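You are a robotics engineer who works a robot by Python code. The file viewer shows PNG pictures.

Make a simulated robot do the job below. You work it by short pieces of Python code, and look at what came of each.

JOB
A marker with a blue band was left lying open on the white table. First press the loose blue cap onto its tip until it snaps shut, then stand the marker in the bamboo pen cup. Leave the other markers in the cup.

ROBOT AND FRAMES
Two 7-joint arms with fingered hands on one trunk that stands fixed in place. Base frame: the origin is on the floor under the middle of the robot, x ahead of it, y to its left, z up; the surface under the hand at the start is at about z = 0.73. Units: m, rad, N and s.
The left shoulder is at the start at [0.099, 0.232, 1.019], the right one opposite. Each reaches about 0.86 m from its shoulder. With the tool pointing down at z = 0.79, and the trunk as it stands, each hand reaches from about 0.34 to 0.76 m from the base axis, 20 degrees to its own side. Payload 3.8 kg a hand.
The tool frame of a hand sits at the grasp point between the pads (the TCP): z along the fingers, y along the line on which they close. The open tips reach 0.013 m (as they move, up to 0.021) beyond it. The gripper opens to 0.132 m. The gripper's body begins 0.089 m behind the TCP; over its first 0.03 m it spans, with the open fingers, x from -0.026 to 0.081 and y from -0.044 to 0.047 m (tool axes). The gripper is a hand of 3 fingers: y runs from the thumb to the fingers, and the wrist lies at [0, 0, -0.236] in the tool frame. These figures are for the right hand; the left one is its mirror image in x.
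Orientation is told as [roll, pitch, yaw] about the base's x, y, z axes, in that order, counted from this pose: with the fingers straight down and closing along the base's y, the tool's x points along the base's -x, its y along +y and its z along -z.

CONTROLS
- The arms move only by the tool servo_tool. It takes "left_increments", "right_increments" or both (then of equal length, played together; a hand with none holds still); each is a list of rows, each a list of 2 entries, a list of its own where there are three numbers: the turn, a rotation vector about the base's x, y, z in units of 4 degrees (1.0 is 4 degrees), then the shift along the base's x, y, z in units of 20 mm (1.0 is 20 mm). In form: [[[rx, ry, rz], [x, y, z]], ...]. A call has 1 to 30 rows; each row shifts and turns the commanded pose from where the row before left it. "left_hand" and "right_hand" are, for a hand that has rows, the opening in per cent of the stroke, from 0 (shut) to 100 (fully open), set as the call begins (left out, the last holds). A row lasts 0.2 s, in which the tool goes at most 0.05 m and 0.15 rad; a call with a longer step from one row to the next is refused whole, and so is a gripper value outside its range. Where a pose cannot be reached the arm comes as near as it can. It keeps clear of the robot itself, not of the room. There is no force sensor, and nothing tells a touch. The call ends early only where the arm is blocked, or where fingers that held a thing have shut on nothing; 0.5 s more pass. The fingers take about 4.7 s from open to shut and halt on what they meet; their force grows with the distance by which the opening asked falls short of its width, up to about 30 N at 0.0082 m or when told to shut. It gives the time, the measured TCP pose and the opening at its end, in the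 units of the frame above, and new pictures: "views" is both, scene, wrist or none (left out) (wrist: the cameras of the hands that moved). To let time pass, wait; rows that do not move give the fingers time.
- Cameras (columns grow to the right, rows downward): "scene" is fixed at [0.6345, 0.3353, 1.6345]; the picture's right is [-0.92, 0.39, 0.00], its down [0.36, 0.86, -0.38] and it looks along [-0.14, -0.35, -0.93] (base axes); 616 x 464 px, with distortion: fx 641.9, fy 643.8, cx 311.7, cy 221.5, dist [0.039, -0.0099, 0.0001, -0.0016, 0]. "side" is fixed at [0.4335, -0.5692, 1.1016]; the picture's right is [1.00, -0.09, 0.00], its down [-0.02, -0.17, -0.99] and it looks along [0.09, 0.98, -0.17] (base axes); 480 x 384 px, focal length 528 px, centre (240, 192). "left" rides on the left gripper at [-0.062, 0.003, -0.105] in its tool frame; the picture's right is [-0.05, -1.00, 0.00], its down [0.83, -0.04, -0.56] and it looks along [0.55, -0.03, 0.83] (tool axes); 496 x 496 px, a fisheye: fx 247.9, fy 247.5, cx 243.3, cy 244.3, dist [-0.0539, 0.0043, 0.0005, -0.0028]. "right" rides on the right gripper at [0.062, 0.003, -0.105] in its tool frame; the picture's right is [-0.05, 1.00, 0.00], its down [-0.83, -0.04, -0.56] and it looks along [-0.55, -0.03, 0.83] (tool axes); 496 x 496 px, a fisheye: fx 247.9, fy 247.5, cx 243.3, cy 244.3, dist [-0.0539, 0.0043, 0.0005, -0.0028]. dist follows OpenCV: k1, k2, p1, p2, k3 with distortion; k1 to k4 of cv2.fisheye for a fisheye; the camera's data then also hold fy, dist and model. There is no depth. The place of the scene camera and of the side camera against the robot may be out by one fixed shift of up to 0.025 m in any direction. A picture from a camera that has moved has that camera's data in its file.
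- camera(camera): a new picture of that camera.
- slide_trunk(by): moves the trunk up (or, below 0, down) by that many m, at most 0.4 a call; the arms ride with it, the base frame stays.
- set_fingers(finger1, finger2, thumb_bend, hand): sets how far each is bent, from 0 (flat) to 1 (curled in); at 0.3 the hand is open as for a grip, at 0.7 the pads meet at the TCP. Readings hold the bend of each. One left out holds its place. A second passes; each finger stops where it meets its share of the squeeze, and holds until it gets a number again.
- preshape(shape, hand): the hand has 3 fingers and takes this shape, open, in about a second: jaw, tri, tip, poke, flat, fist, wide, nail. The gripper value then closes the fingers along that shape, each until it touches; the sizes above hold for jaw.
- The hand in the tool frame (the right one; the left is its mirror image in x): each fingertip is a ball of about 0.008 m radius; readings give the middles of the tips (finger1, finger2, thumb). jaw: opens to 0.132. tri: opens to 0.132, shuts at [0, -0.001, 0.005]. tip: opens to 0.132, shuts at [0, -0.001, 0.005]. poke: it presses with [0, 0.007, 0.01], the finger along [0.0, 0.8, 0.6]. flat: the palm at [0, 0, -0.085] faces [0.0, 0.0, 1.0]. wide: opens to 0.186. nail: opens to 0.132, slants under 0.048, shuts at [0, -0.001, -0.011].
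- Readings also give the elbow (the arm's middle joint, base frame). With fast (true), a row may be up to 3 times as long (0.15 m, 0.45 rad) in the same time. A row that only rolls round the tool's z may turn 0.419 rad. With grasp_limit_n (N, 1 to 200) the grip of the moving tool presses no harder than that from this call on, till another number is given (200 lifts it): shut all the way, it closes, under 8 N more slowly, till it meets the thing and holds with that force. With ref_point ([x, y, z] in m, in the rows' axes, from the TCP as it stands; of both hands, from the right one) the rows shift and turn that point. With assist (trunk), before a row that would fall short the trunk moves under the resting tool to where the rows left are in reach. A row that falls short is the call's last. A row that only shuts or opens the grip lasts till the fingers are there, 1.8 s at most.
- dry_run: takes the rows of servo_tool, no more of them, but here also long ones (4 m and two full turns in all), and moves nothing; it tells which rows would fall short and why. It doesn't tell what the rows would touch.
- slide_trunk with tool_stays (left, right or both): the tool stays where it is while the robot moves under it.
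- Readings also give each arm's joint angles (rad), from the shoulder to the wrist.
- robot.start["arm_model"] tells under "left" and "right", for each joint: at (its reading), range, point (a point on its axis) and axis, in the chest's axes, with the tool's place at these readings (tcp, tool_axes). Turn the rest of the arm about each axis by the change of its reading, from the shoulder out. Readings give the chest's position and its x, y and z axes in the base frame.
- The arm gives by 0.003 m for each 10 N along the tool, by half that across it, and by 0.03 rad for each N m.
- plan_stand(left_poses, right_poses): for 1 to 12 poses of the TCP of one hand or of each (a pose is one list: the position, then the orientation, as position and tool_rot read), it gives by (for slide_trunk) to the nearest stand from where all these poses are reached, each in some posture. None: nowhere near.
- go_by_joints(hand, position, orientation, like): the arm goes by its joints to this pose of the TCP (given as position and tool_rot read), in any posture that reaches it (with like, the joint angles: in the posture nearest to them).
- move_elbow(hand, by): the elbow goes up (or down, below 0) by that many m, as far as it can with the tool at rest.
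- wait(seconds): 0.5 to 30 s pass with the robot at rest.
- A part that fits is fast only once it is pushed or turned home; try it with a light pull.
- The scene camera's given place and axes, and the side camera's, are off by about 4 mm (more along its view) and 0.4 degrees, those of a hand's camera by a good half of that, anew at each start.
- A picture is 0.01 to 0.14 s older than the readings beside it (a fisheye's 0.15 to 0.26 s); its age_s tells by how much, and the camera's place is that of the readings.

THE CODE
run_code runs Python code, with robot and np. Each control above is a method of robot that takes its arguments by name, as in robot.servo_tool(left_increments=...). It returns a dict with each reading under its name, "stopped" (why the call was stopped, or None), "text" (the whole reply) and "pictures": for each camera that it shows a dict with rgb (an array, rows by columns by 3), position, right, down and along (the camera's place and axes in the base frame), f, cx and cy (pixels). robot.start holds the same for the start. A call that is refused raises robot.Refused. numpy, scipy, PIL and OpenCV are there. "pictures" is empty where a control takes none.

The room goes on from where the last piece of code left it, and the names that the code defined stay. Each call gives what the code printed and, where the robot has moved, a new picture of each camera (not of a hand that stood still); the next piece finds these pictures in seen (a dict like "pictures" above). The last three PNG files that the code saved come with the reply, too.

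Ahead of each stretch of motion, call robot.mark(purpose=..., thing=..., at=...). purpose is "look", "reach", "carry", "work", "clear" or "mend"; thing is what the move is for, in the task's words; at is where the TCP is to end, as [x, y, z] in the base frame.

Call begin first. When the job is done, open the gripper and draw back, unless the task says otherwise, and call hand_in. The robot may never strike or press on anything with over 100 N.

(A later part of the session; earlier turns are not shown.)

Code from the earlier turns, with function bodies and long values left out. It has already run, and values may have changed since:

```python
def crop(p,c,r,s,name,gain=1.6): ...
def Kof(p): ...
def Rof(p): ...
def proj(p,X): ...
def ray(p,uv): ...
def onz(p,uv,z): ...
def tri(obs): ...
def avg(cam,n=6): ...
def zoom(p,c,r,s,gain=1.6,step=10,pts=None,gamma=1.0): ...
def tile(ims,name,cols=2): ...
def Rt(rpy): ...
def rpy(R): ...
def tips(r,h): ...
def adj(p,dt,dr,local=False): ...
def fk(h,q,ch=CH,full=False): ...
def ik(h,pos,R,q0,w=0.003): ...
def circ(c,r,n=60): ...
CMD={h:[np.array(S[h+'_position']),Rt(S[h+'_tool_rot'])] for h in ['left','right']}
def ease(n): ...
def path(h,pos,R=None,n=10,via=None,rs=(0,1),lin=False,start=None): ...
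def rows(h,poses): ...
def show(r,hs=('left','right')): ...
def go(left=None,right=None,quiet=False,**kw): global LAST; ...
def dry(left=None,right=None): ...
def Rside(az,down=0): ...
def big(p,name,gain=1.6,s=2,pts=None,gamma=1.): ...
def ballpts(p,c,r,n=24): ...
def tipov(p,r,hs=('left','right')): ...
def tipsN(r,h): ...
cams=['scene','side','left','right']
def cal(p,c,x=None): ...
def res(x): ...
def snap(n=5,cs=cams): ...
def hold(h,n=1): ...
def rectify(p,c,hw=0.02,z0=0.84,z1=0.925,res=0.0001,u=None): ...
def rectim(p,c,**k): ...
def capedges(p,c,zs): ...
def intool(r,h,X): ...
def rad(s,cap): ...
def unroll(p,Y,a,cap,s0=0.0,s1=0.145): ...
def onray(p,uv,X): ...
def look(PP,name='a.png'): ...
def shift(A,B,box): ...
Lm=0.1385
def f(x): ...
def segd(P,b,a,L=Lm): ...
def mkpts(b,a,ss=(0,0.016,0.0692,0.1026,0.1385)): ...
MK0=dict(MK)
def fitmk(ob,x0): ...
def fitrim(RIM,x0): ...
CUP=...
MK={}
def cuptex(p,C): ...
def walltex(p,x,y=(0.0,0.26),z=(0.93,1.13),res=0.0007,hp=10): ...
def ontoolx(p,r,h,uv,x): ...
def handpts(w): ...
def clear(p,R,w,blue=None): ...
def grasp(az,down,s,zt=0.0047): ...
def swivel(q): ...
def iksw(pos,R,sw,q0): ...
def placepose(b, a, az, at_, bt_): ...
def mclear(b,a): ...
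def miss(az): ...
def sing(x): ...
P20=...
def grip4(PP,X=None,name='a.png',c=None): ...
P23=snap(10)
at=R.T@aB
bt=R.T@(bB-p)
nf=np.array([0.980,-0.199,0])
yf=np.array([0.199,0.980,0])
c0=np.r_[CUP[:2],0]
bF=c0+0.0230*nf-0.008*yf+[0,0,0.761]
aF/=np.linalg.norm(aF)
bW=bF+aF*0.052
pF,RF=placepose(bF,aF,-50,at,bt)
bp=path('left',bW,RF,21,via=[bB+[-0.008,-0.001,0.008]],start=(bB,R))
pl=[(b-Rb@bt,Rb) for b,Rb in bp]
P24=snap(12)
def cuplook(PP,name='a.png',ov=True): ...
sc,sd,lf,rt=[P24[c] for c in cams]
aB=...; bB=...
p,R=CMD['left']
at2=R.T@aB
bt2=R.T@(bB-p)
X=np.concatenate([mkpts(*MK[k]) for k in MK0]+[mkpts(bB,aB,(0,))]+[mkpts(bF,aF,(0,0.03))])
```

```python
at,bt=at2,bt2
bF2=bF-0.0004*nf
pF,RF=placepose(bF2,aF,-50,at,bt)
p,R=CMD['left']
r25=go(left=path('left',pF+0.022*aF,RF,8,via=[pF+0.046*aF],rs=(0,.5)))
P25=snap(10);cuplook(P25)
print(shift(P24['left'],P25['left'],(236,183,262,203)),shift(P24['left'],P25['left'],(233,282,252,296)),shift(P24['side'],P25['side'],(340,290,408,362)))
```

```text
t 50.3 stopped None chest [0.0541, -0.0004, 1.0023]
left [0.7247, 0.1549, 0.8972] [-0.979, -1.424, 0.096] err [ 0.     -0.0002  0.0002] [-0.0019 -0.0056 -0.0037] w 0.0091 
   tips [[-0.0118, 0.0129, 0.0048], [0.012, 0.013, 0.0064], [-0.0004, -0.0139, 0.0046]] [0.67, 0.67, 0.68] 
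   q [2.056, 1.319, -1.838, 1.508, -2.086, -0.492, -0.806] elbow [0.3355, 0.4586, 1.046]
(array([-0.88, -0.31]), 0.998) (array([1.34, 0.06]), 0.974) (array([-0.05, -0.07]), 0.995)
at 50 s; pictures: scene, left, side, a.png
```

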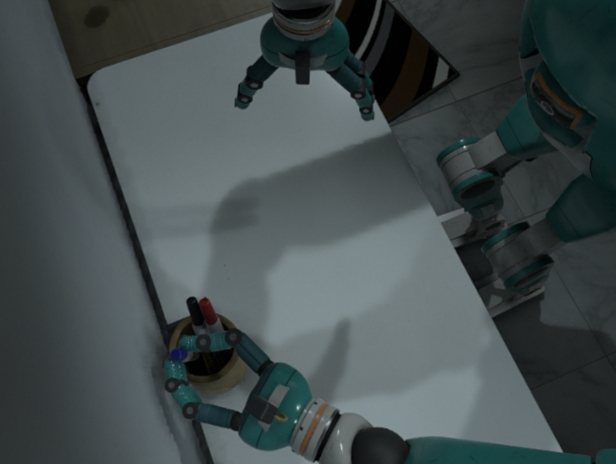

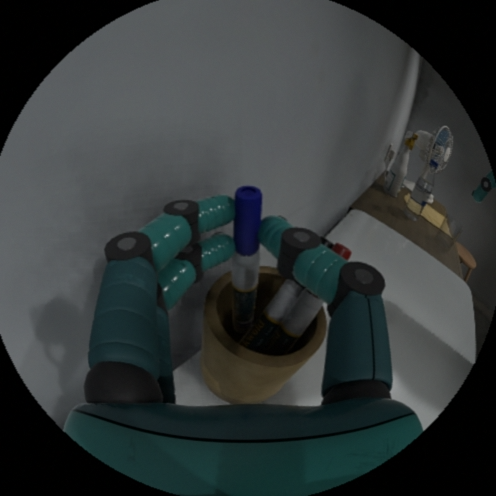

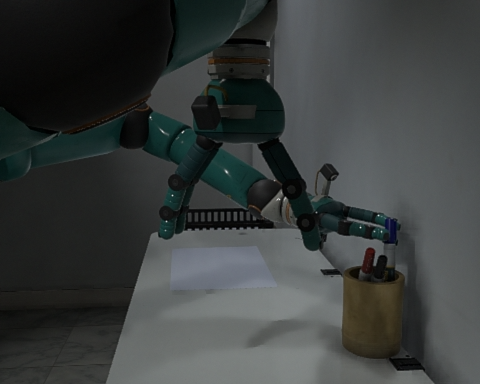

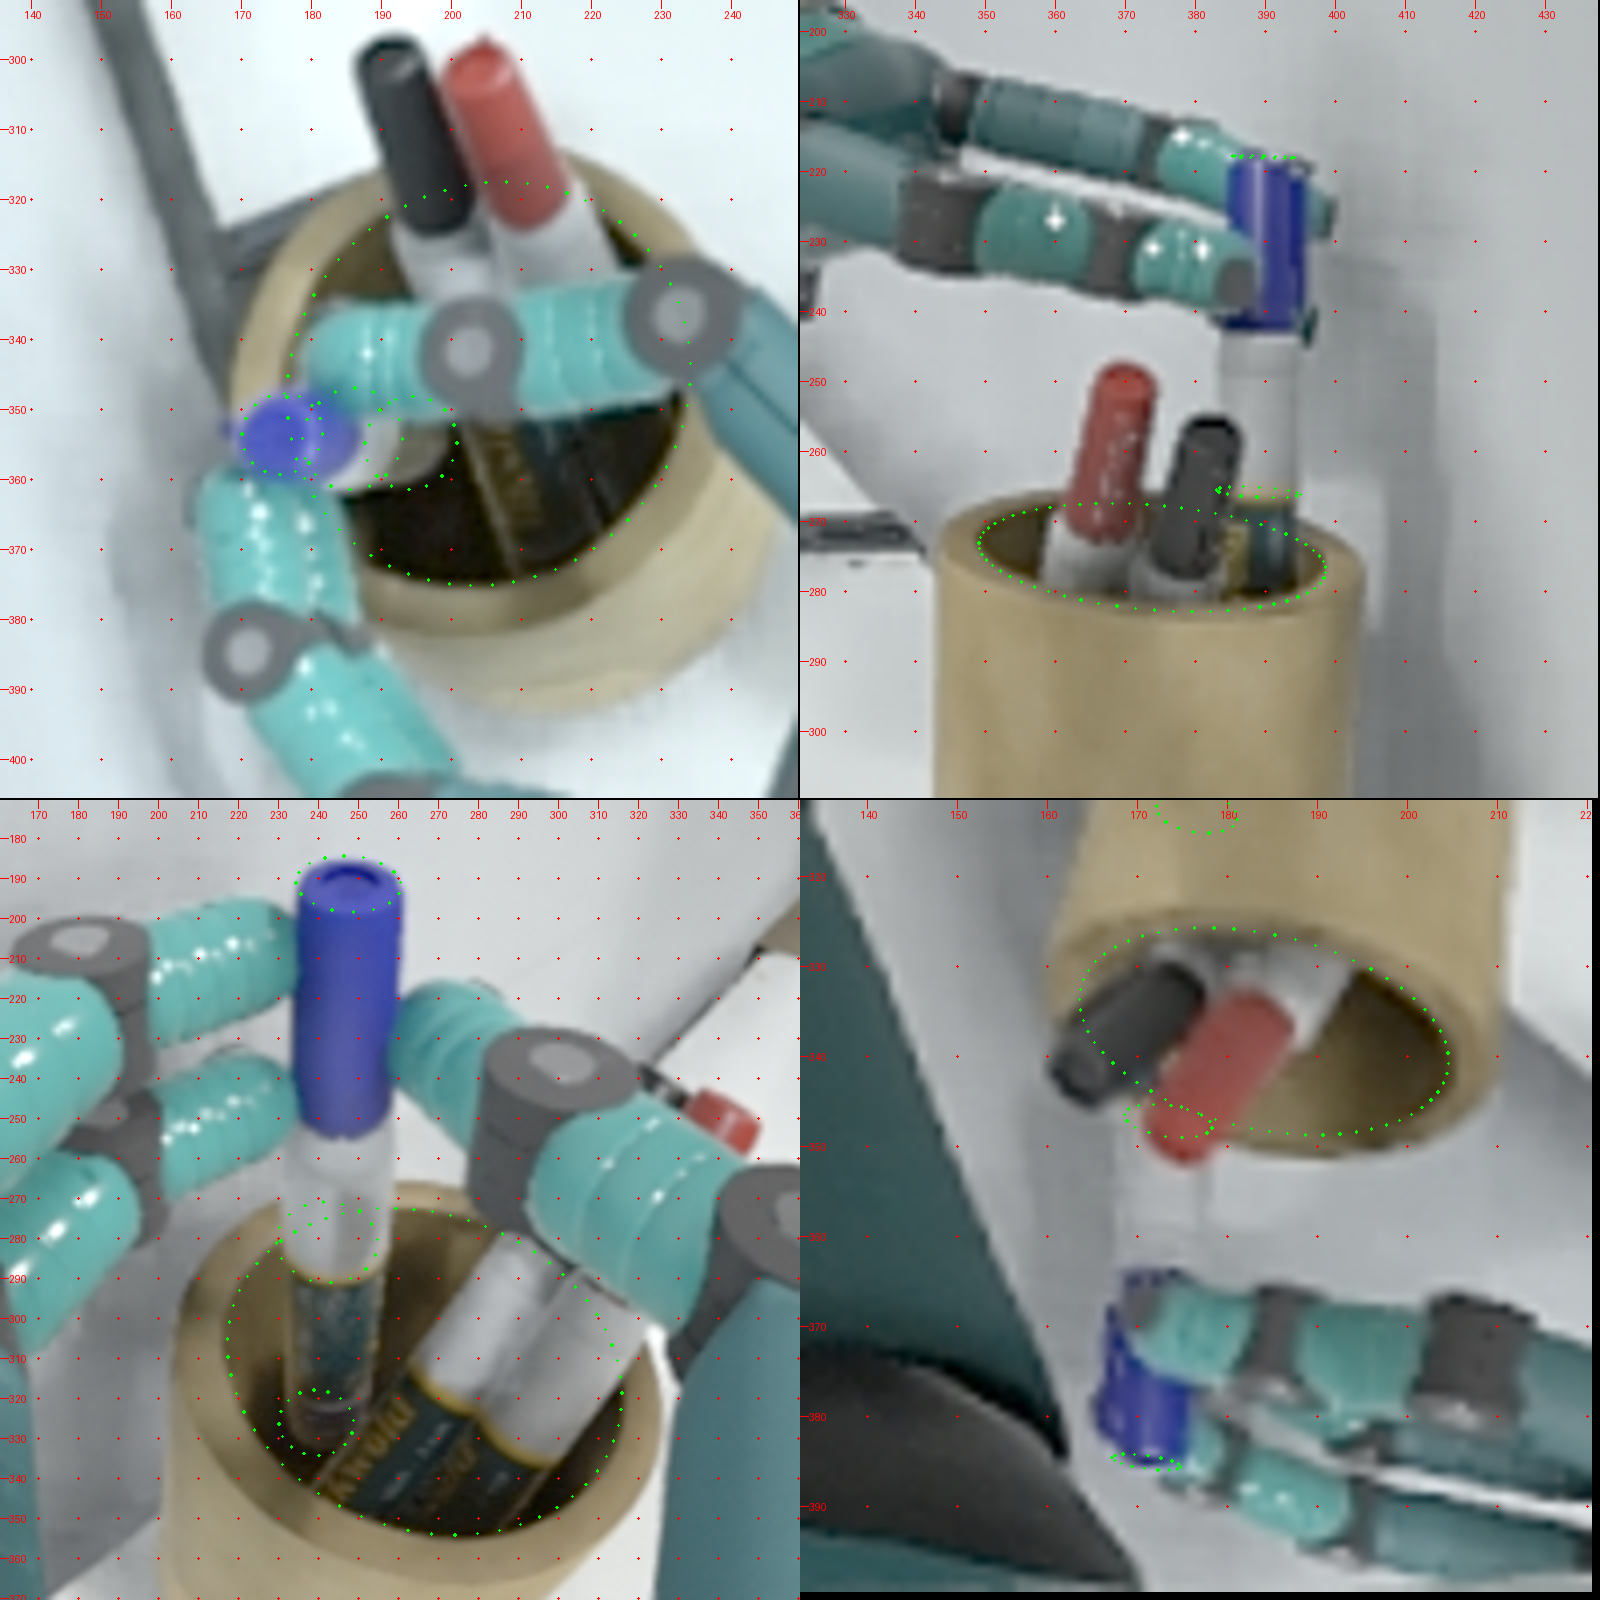

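```python
sc,sd,lf,rt=[P25[c] for c in cams]
sc=cal(avg('scene',30),'scene');lf=cal(avg('left',30),'left')
p,R=CMD['left'];X=np.r_[mkpts(p+R@bt,R@at,(0,)),circ([CUP[0],CUP[1],0.758],0.0346),circ([CUP[0],CUP[1],0.758],0.029)]
tile([zoom(sc,(200,355),33,12,gain=6,gamma=.6,pts=proj(sc,X)),zoom(lf,(258,315),50,8,gain=6,gamma=.6,pts=proj(lf,X)),zoom(P20['scene'],(200,345),33,12,gain=7,gamma=.7,pts=proj(sc,X)),zoom(lf,(258,315),50,8,gain=8,gamma=.8)],'a.png')
for n0,y0,n1,y1 in [(0.0226,-0.008,0.0224,0.006),(0.0195,-0.007,0.0238,0.006),(0.019,-0.006,0.0245,0.005),(0.0185,-0.008,0.024,0.007),(0.020,-0.005,0.0235,0.006)]:
    b=c0+n0*nf+y0*yf+[0,0,0.761];a=c0+n1*nf+y1*yf+[0,0,0.84]-b;a/=np.linalg.norm(a);pp,RRr=placepose(b,a,-49,at,bt);print(n0,y0,n1,y1,np.hypot(n0,y0),{k:float(v) for k,v in mclear(b,a).items()},pp,clear(pp,RRr,0.02))
```

```text
0.0226 -0.008 0.0224 0.006 0.0239741527483246 {'wall': 2.3, 'red': 20.6, 'black': 2.0} [0.7239 0.1513 0.8754] {'cup': (12.0, 'f20'), 'wall': (13.5, 'f11'), 'red': (15.7, 'th1'), 'black': (23.1, 'th0')}
0.0195 -0.007 0.0238 0.006 0.02071834935510066 {'wall': 1.5, 'red': 19.5, 'black': 1.0} [0.7272 0.1502 0.8758] {'cup': (12.1, 'f20'), 'wall': (9.6, 'f11'), 'red': (16.6, 'th1'), 'black': (23.4, 'th0')}
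0.019 -0.006 0.0245 0.005 0.019924858845171273 {'wall': 1.1, 'red': 19.5, 'black': 1.0} [0.7281 0.1481 0.8762] {'cup': (12.7, 'f20'), 'wall': (8.5, 'f11'), 'red': (15.3, 'th1'), 'black': (21.9, 'th0')}
0.0185 -0.008 0.024 0.007 0.020155644370746375 {'wall': 1.1, 'red': 19.0, 'black': 0.5} [0.7282 0.1518 0.8751] {'cup': (11.1, 'f20'), 'wall': (8.4, 'f11'), 'red': (18.6, 'th1'), 'black': (25.0, 'th0')}
0.02 -0.005 0.0235 0.006 0.020615528128088305 {'wall': 2.0, 'red': 19.7, 'black': 1.1} [0.7264 0.1495 0.8763] {'cup': (13.0, 'f20'), 'wall': (10.4, 'f11'), 'red': (15.5, 'th1'), 'black': (22.5, 'th0')}
at 50 s; pictures: a.png
```

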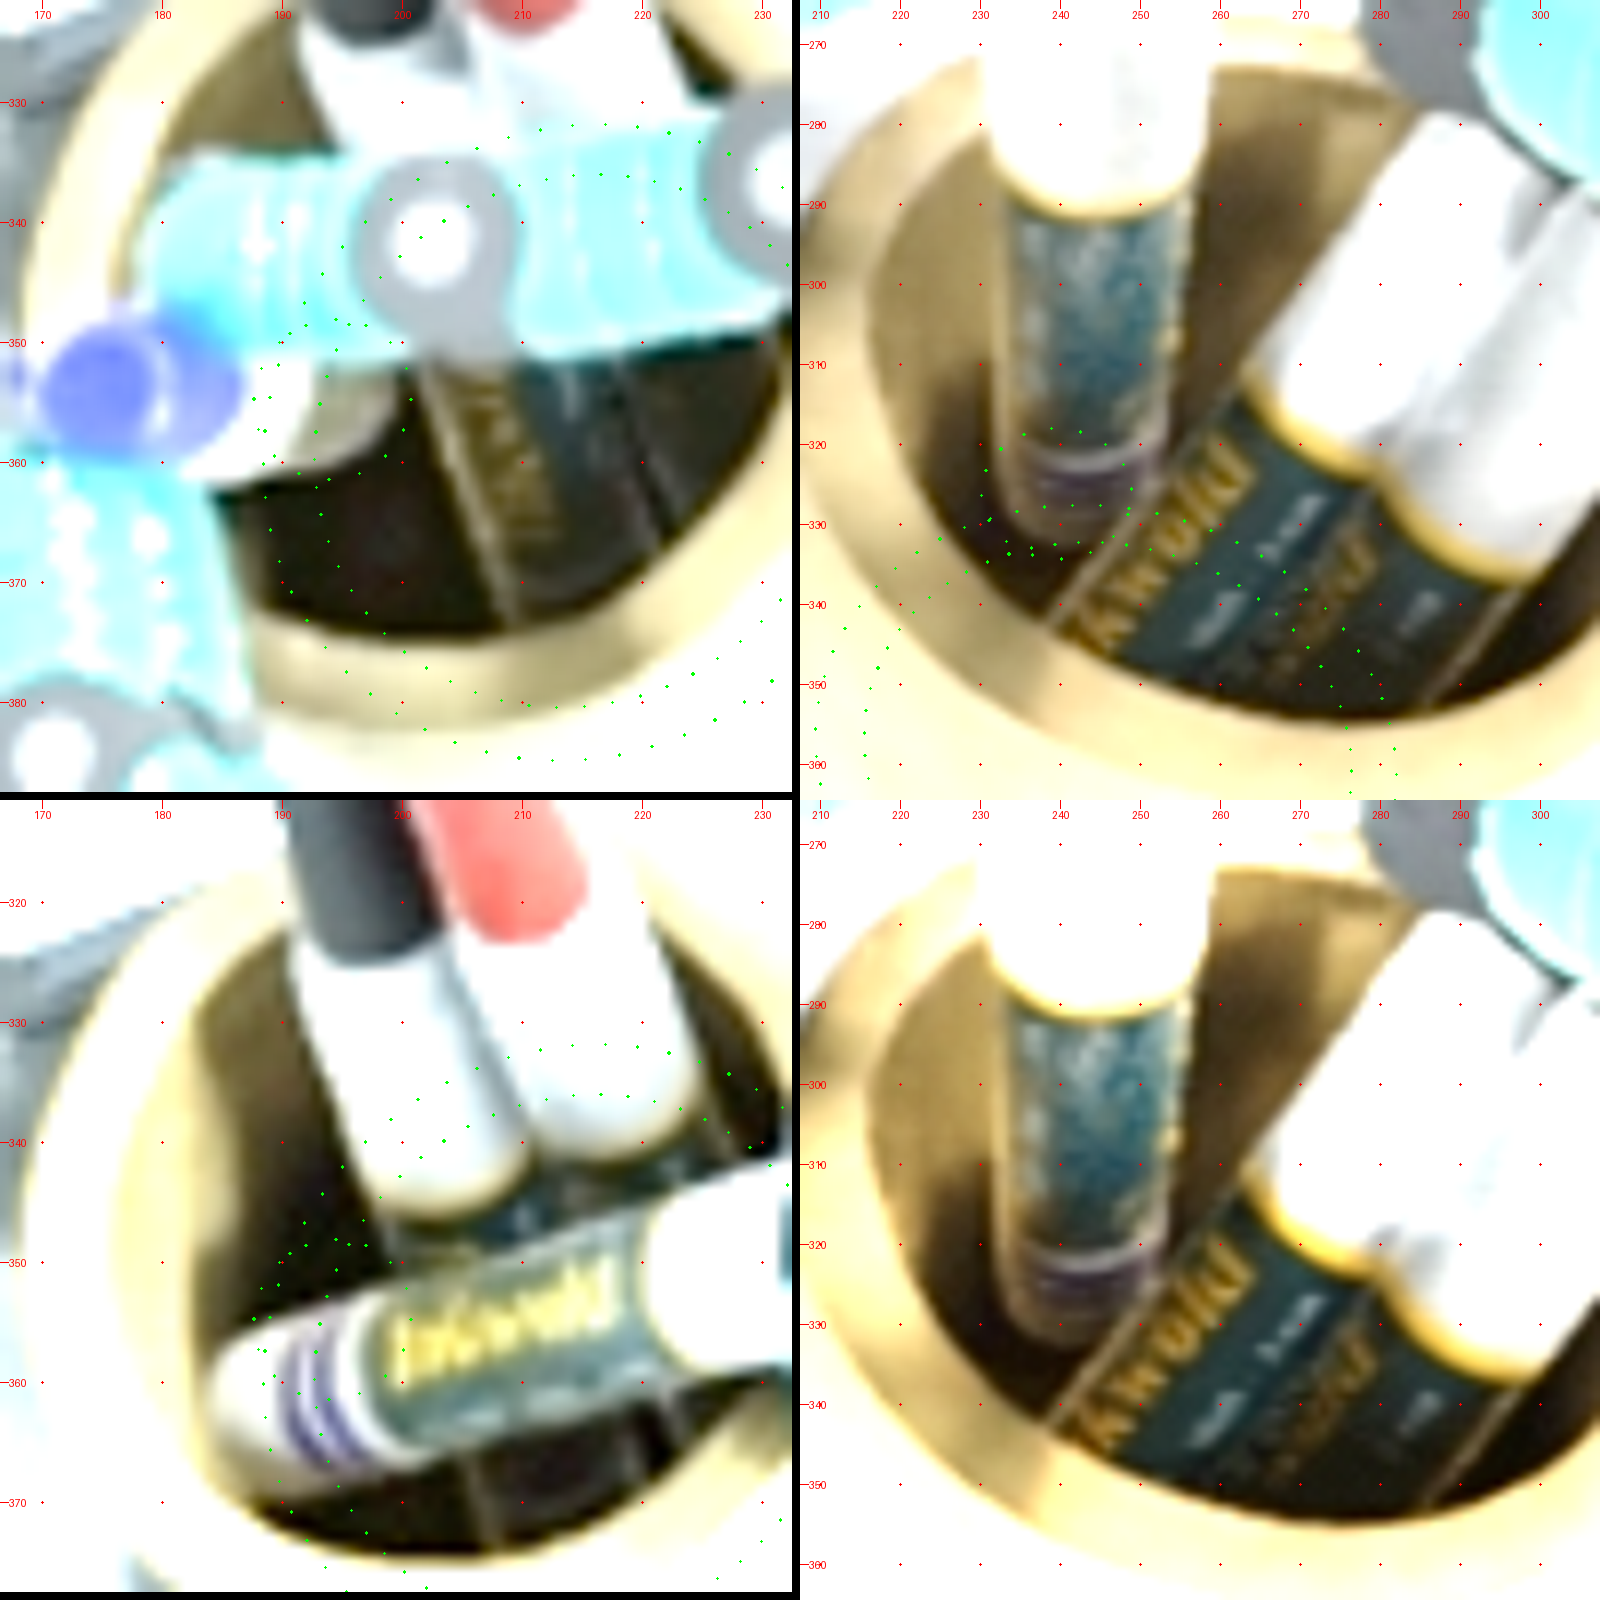

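```python
bF=c0+0.0203*nf-0.0055*yf+[0,0,0.762];aF=c0+0.0230*nf+0.007*yf+[0,0,0.84]-bF;aF/=np.linalg.norm(aF)
pF,RF=placepose(bF,aF,-49,at,bt);print(mclear(bF,aF),clear(pF,RF,0.02))
robot.mark(purpose='mend',thing='capped marker, stood upright in the bamboo pen cup',at=[float(a) for a in pF])
r26=go(left=path('left',pF,RF,7))
P26=snap(10);cuplook(P26)
print(shift(P25['left'],P26['left'],(236,183,262,203)),shift(P25['left'],P26['left'],(233,245,258,262)),shift(P25['side'],P26['side'],(340,290,408,362)),shift(P25['scene'],P26['scene'],(184,294,218,322)))
```

```text
{'wall': np.float64(2.2), 'red': np.float64(19.6), 'black': np.float64(1.0)} {'cup': (13.4, 'f20'), 'wall': (11.0, 'f11'), 'red': (17.4, 'th1'), 'black': (24.6, 'th0')}
t 52.1 stopped None chest [0.0541, -0.0004, 1.0023]
left [0.7253, 0.1521, 0.8775] [-0.815, -1.384, -0.051] err [-0.0007  0.0006  0.0006] [ 0.0001 -0.0001 -0.0005] w 0.0091 
   tips [[-0.0118, 0.0129, 0.0048], [0.012, 0.013, 0.0064], [-0.0004, -0.0139, 0.0046]] [0.67, 0.67, 0.68] 
   q [2.044, 1.3, -1.841, 1.506, -2.079, -0.45, -0.81] elbow [0.3381, 0.4541, 1.0406]
(array([-0.05,  0.02]), 0.999) (array([ 0.16, -0.32]), 0.934) (array([-0.01,  0.02]), 0.999) (array([-0.01,  0.02]), 0.999)
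at 52 s; pictures: scene, left, side, a.png
```

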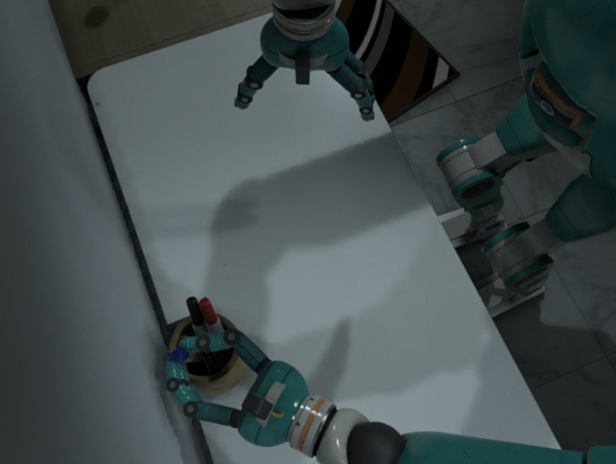

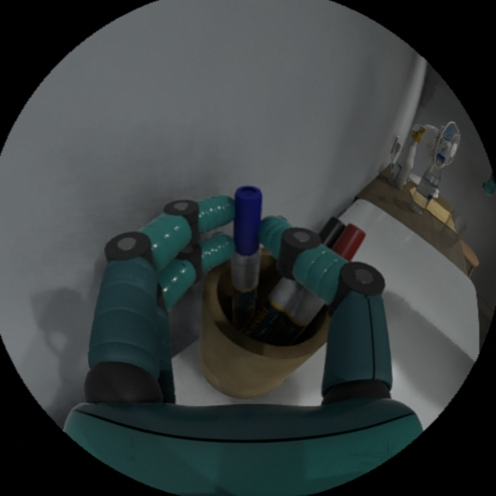

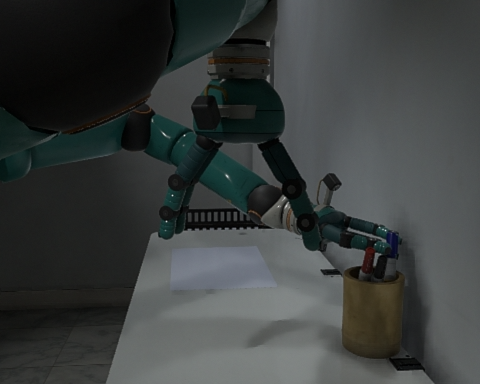

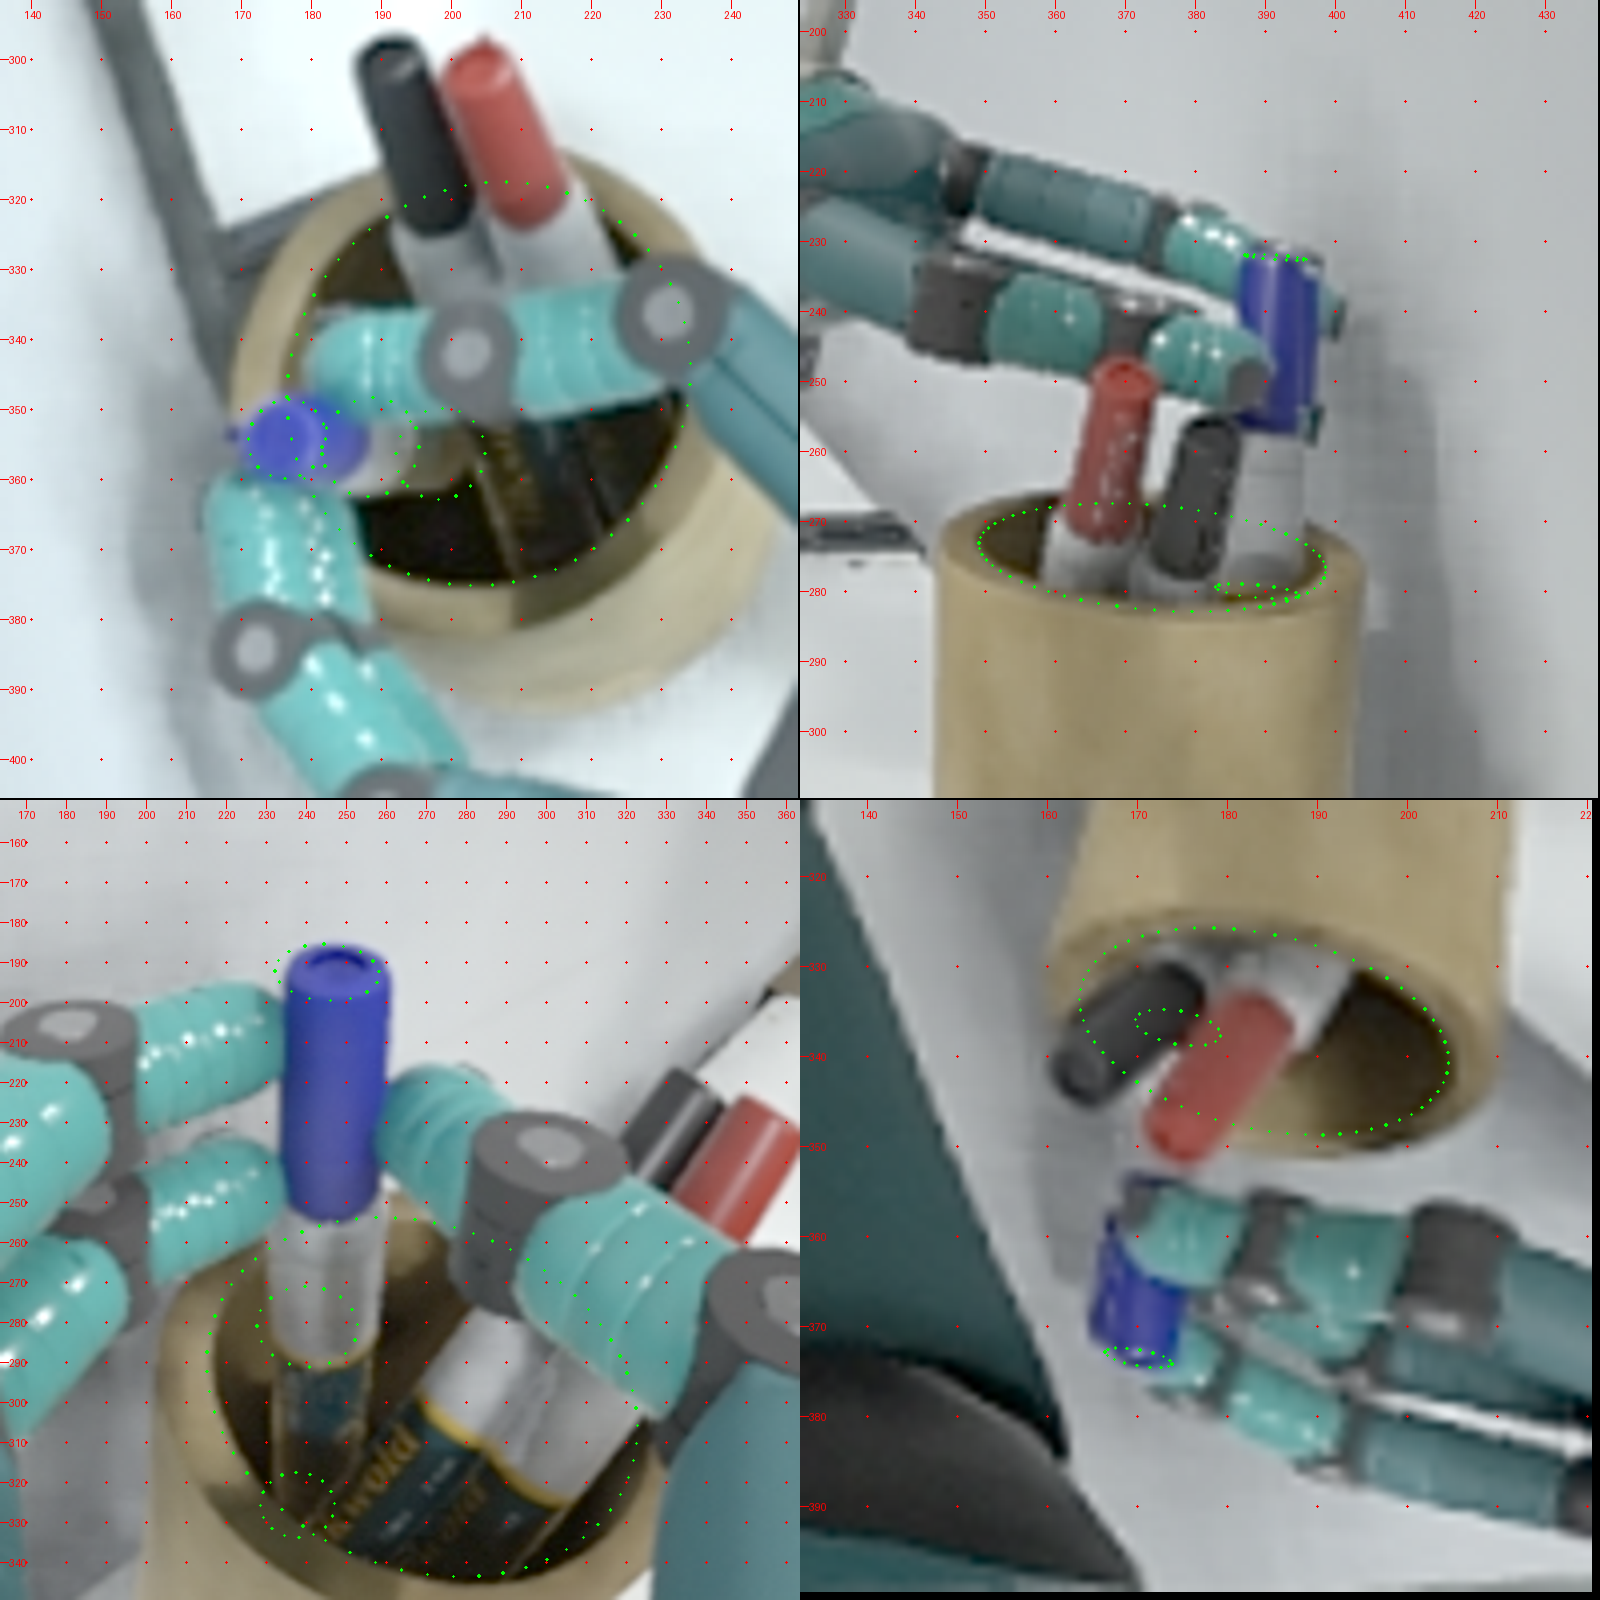

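```python
pOut=np.array([0.60,0.24,0.96])
robot.mark(purpose='clear',thing='capped marker in the bamboo pen cup',at=[float(a) for a in pOut])
r27=go(left=hold('left',1),left_hand=16)
P27=snap(10);cuplook(P27,ov=False)
```

```text
t 53.3 stopped None chest [0.0541, -0.0004, 1.0023]
left [0.7254, 0.1522, 0.8778] [-0.815, -1.384, -0.051] err [-0.0006  0.0007  0.0009] [ 0.0001 -0.0001 -0.0005] w 0.0209 
   tips [[-0.0116, 0.0175, 0.0049], [0.0116, 0.0191, 0.006], [0.0001, -0.0198, 0.0038]] [0.64, 0.63, 0.63] 
   q [2.044, 1.3, -1.841, 1.506, -2.079, -0.45, -0.81] elbow [0.3381, 0.4541, 1.0406]
at 53 s; pictures: scene, left, side, a.png
```

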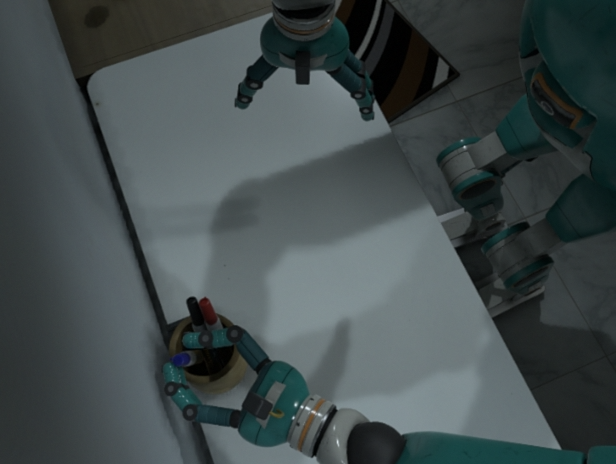

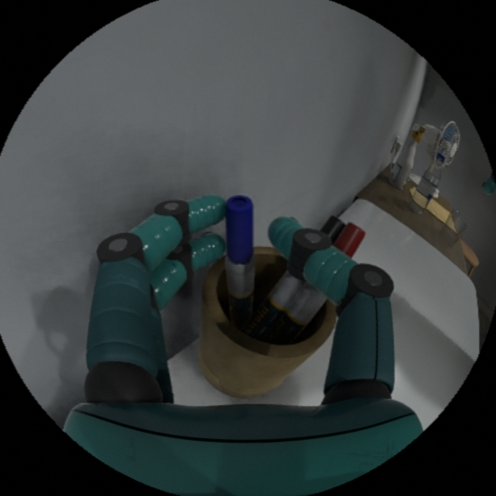

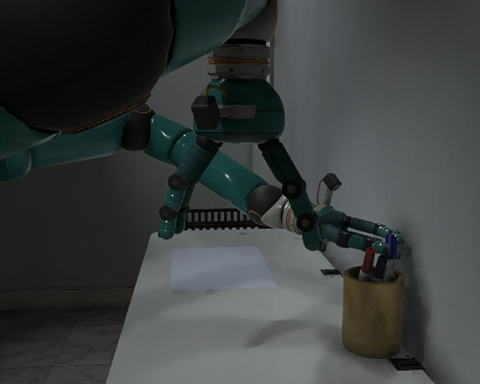

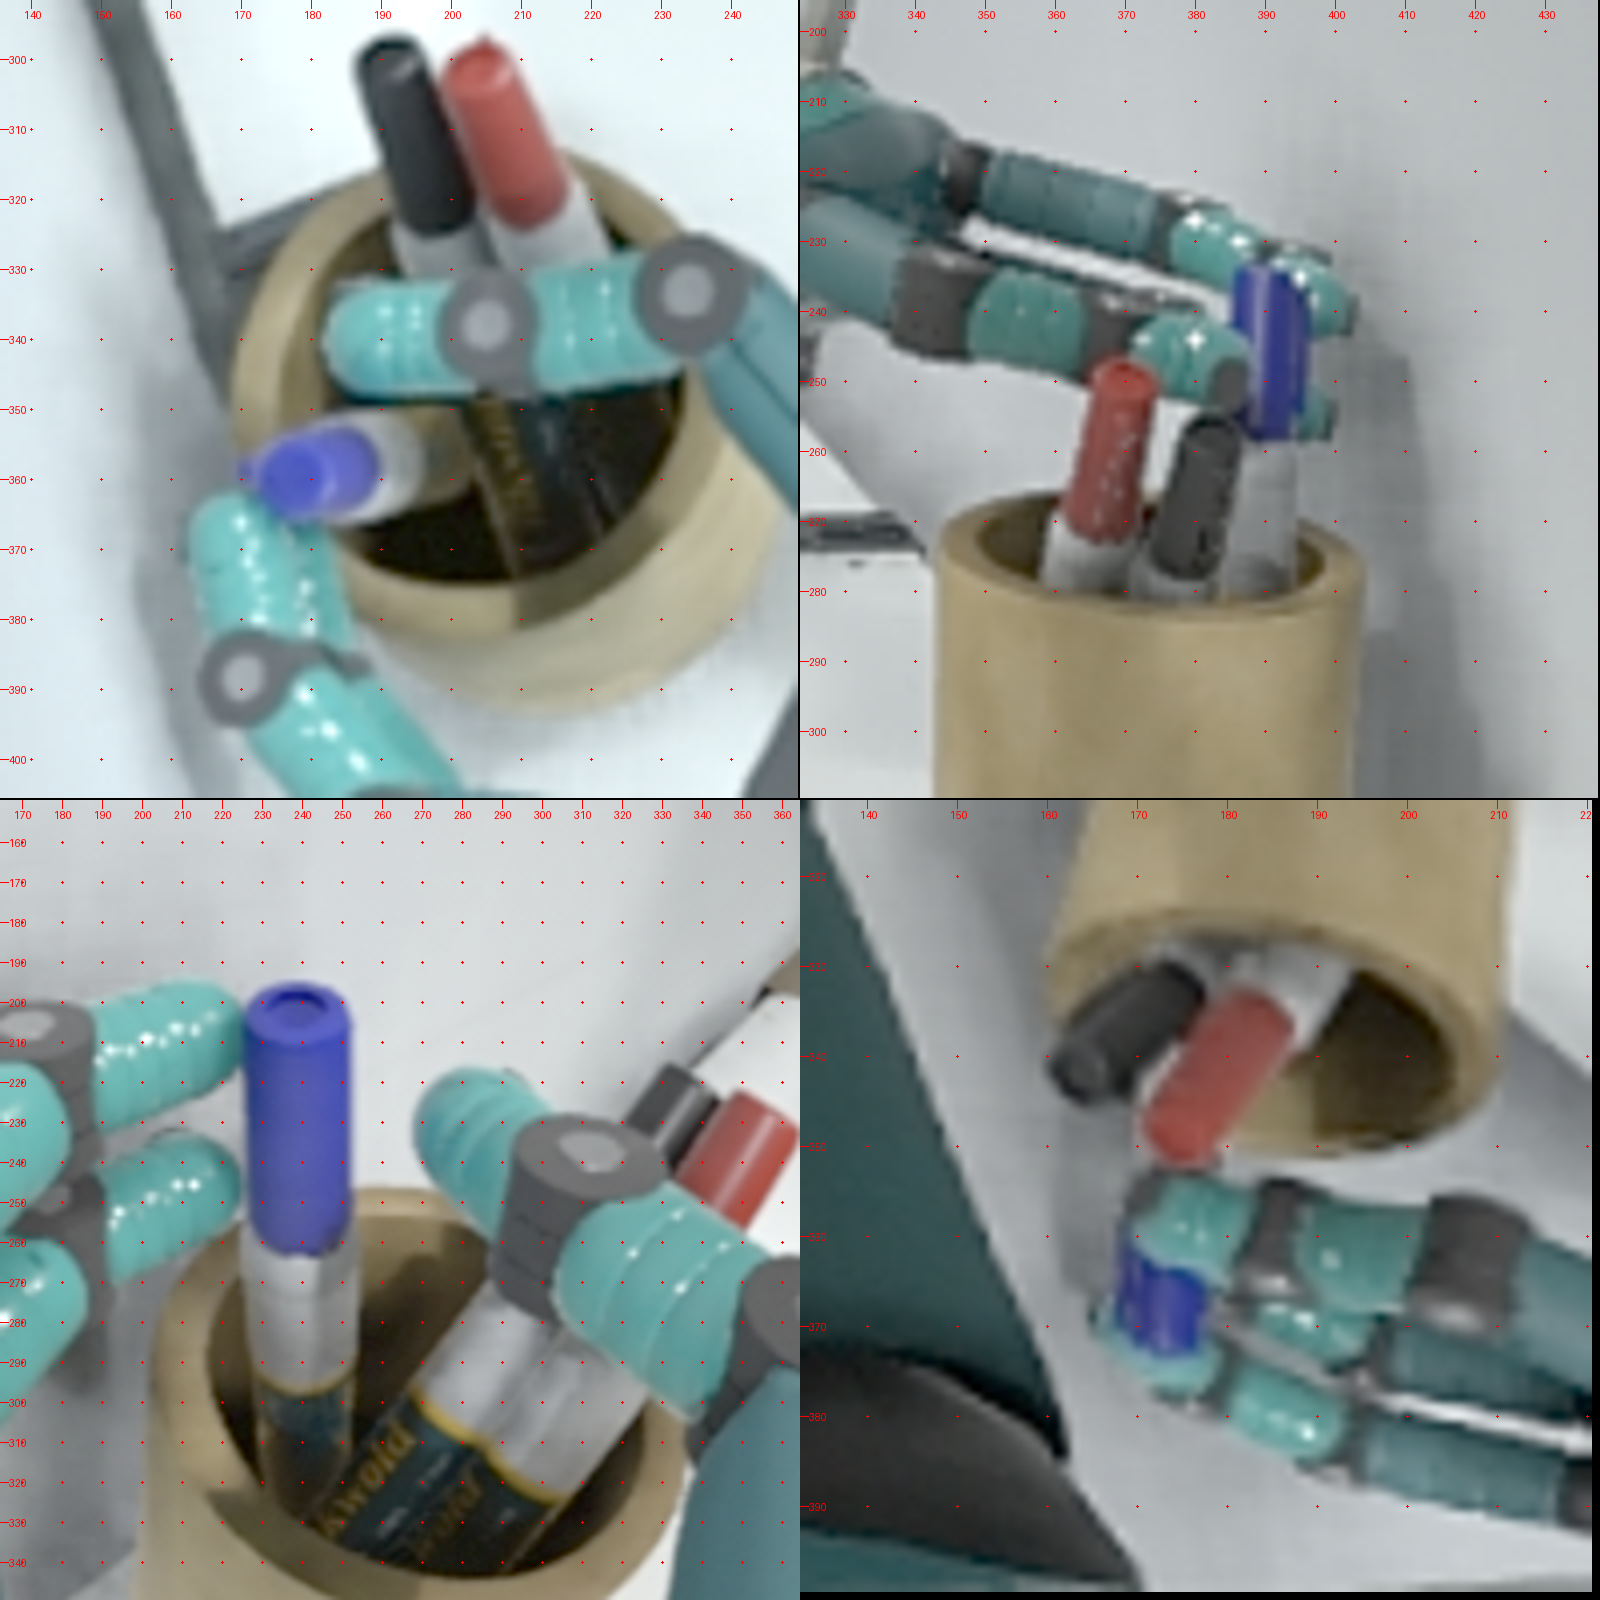

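```python
sc,sd,lf,rt=[P27[c] for c in cams]
bB,aB=fitmk([(Lm,sc,(177.6,360)),(Lm,sd,(389.7,233.5)),(Lm,lf,(239,202.3)),(0.1026,sd,(389.5,258)),(0.1026,lf,(239.3,254)),(0.0692,lf,(240,287.5)),(0.1026,sc,(184.3,358.3)),(0.0692,sc,(189.8,356.8))],[0.722,0.13,0.76,0,0.2])
p,R=CMD['left']
pl=path('left',[0.705,0.192,0.94],R,9,via=[p+[0.001,0.012,0.018],p+[0.0,0.022,0.05]])
ok=True
for a,Ra in pl:
    c=clear(a,Ra,0.021,(bB,aB));print(a,c);ok&=c['wall'][0]>6 and c['red'][0]>8
assert ok
r28=go(left=pl)
r29=go(left=path('left',pOut,R,12),left_hand=100)
P29=snap(12)
c=np.r_[CUP[:2],0.85]
tile([zoom(P29[cam],proj(P29[cam],c)[0],r_,s_,gain=g,gamma=.6) for cam,r_,s_,g in [('scene',57,7,2),('side',66,6,1.6),('left',66,6,2),('right',44,9,1.6)]],'a.png')
```

```text
butt [0.7194 0.1284 0.76  ] axis [0.0845 0.1973 0.9767] tilt 12.4 top [0.7311 0.1557 0.8952] 
  res mm [ 0.9 -0.8  0.7  0.3 -1.2 -0.3 -1.1  0.5 -0.7 -0.6 -0.5 -1.1  0.5 -0.4  0.5  0. ]
[0.726  0.1526 0.8785] {'cup': (15.1, 'f20'), 'wall': (10.6, 'f11'), 'red': (18.7, 'th1'), 'black': (26.0, 'th0'), 'blue': (0.1, 'f10')}
[0.7262 0.1556 0.8837] {'cup': (20.4, 'f20'), 'wall': (10.4, 'f11'), 'red': (23.5, 'th1'), 'black': (31.2, 'th0'), 'blue': (0.9, 'f10')}
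[0.7261 0.1603 0.8925] {'cup': (29.4, 'f20'), 'wall': (10.6, 'f11'), 'red': (31.0, 'th1'), 'black': (39.5, 'th0'), 'blue': (2.9, 'th0')}
[0.7249 0.1661 0.904 ] {'cup': (41.2, 'f20'), 'wall': (11.7, 'f11'), 'red': (40.6, 'th1'), 'black': (50.0, 'th0'), 'blue': (5.5, 'f20')}
[0.722  0.1727 0.9164] {'cup': (53.9, 'f20'), 'wall': (14.6, 'f11'), 'red': (51.8, 'th0'), 'black': (61.4, 'th0'), 'blue': (12.4, 'f20')}
[0.7173 0.1796 0.9271] {'cup': (65.0, 'f20'), 'wall': (19.4, 'f11'), 'red': (62.6, 'th0'), 'black': (72.4, 'th0'), 'blue': (22.8, 'f20')}
[0.7116 0.1858 0.9347] {'cup': (73.0, 'f20'), 'wall': (25.1, 'f11'), 'red': (71.0, 'th0'), 'black': (81.5, 'th0'), 'blue': (32.5, 'f20')}
[0.7068 0.1903 0.9388] {'cup': (77.5, 'f20'), 'wall': (29.8, 'f11'), 'red': (76.3, 'th0'), 'black': (87.5, 'th0'), 'blue': (39.1, 'f20')}
[0.705 0.192 0.94 ] {'cup': (79.0, 'f20'), 'wall': (31.6, 'f11'), 'red': (78.1, 'th0'), 'black': (89.6, 'th0'), 'blue': (41.5, 'f20')}
t 55.4 stopped None chest [0.0541, -0.0004, 1.0023]
left [0.7043, 0.1926, 0.9394] [-0.813, -1.384, -0.052] err [-0.0007  0.0006 -0.0006] [ 0.0005 -0.0001  0.0004] w 0.021 
   tips [[-0.0116, 0.0175, 0.0049], [0.0116, 0.0191, 0.006], [0.0001, -0.0198, 0.0038]] [0.64, 0.63, 0.63] 
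   q [2.238, 1.463, -1.962, 1.6, -2.253, -0.456, -0.579] elbow [0.2987, 0.4805, 1.0844]
t 58.1 stopped None chest [0.0541, -0.0004, 1.0023]
left [0.6003, 0.2397, 0.96] [-0.816, -1.384, -0.051] err [ 0.0003 -0.0003  0.    ] [-0.0001 -0.0001 -0.0015] w 0.1317 
   tips [[-0.0112, 0.0737, 0.005], [0.011, 0.0738, 0.0048], [-0.0002, -0.0743, 0.0043]] [0.3, 0.3, 0.3] 
   q [2.332, 1.84, -2.009, 1.958, -2.482, -0.403, -0.461] elbow [0.1935, 0.5341, 1.0864]
at 58 s; pictures: scene, left, side, a.png
```

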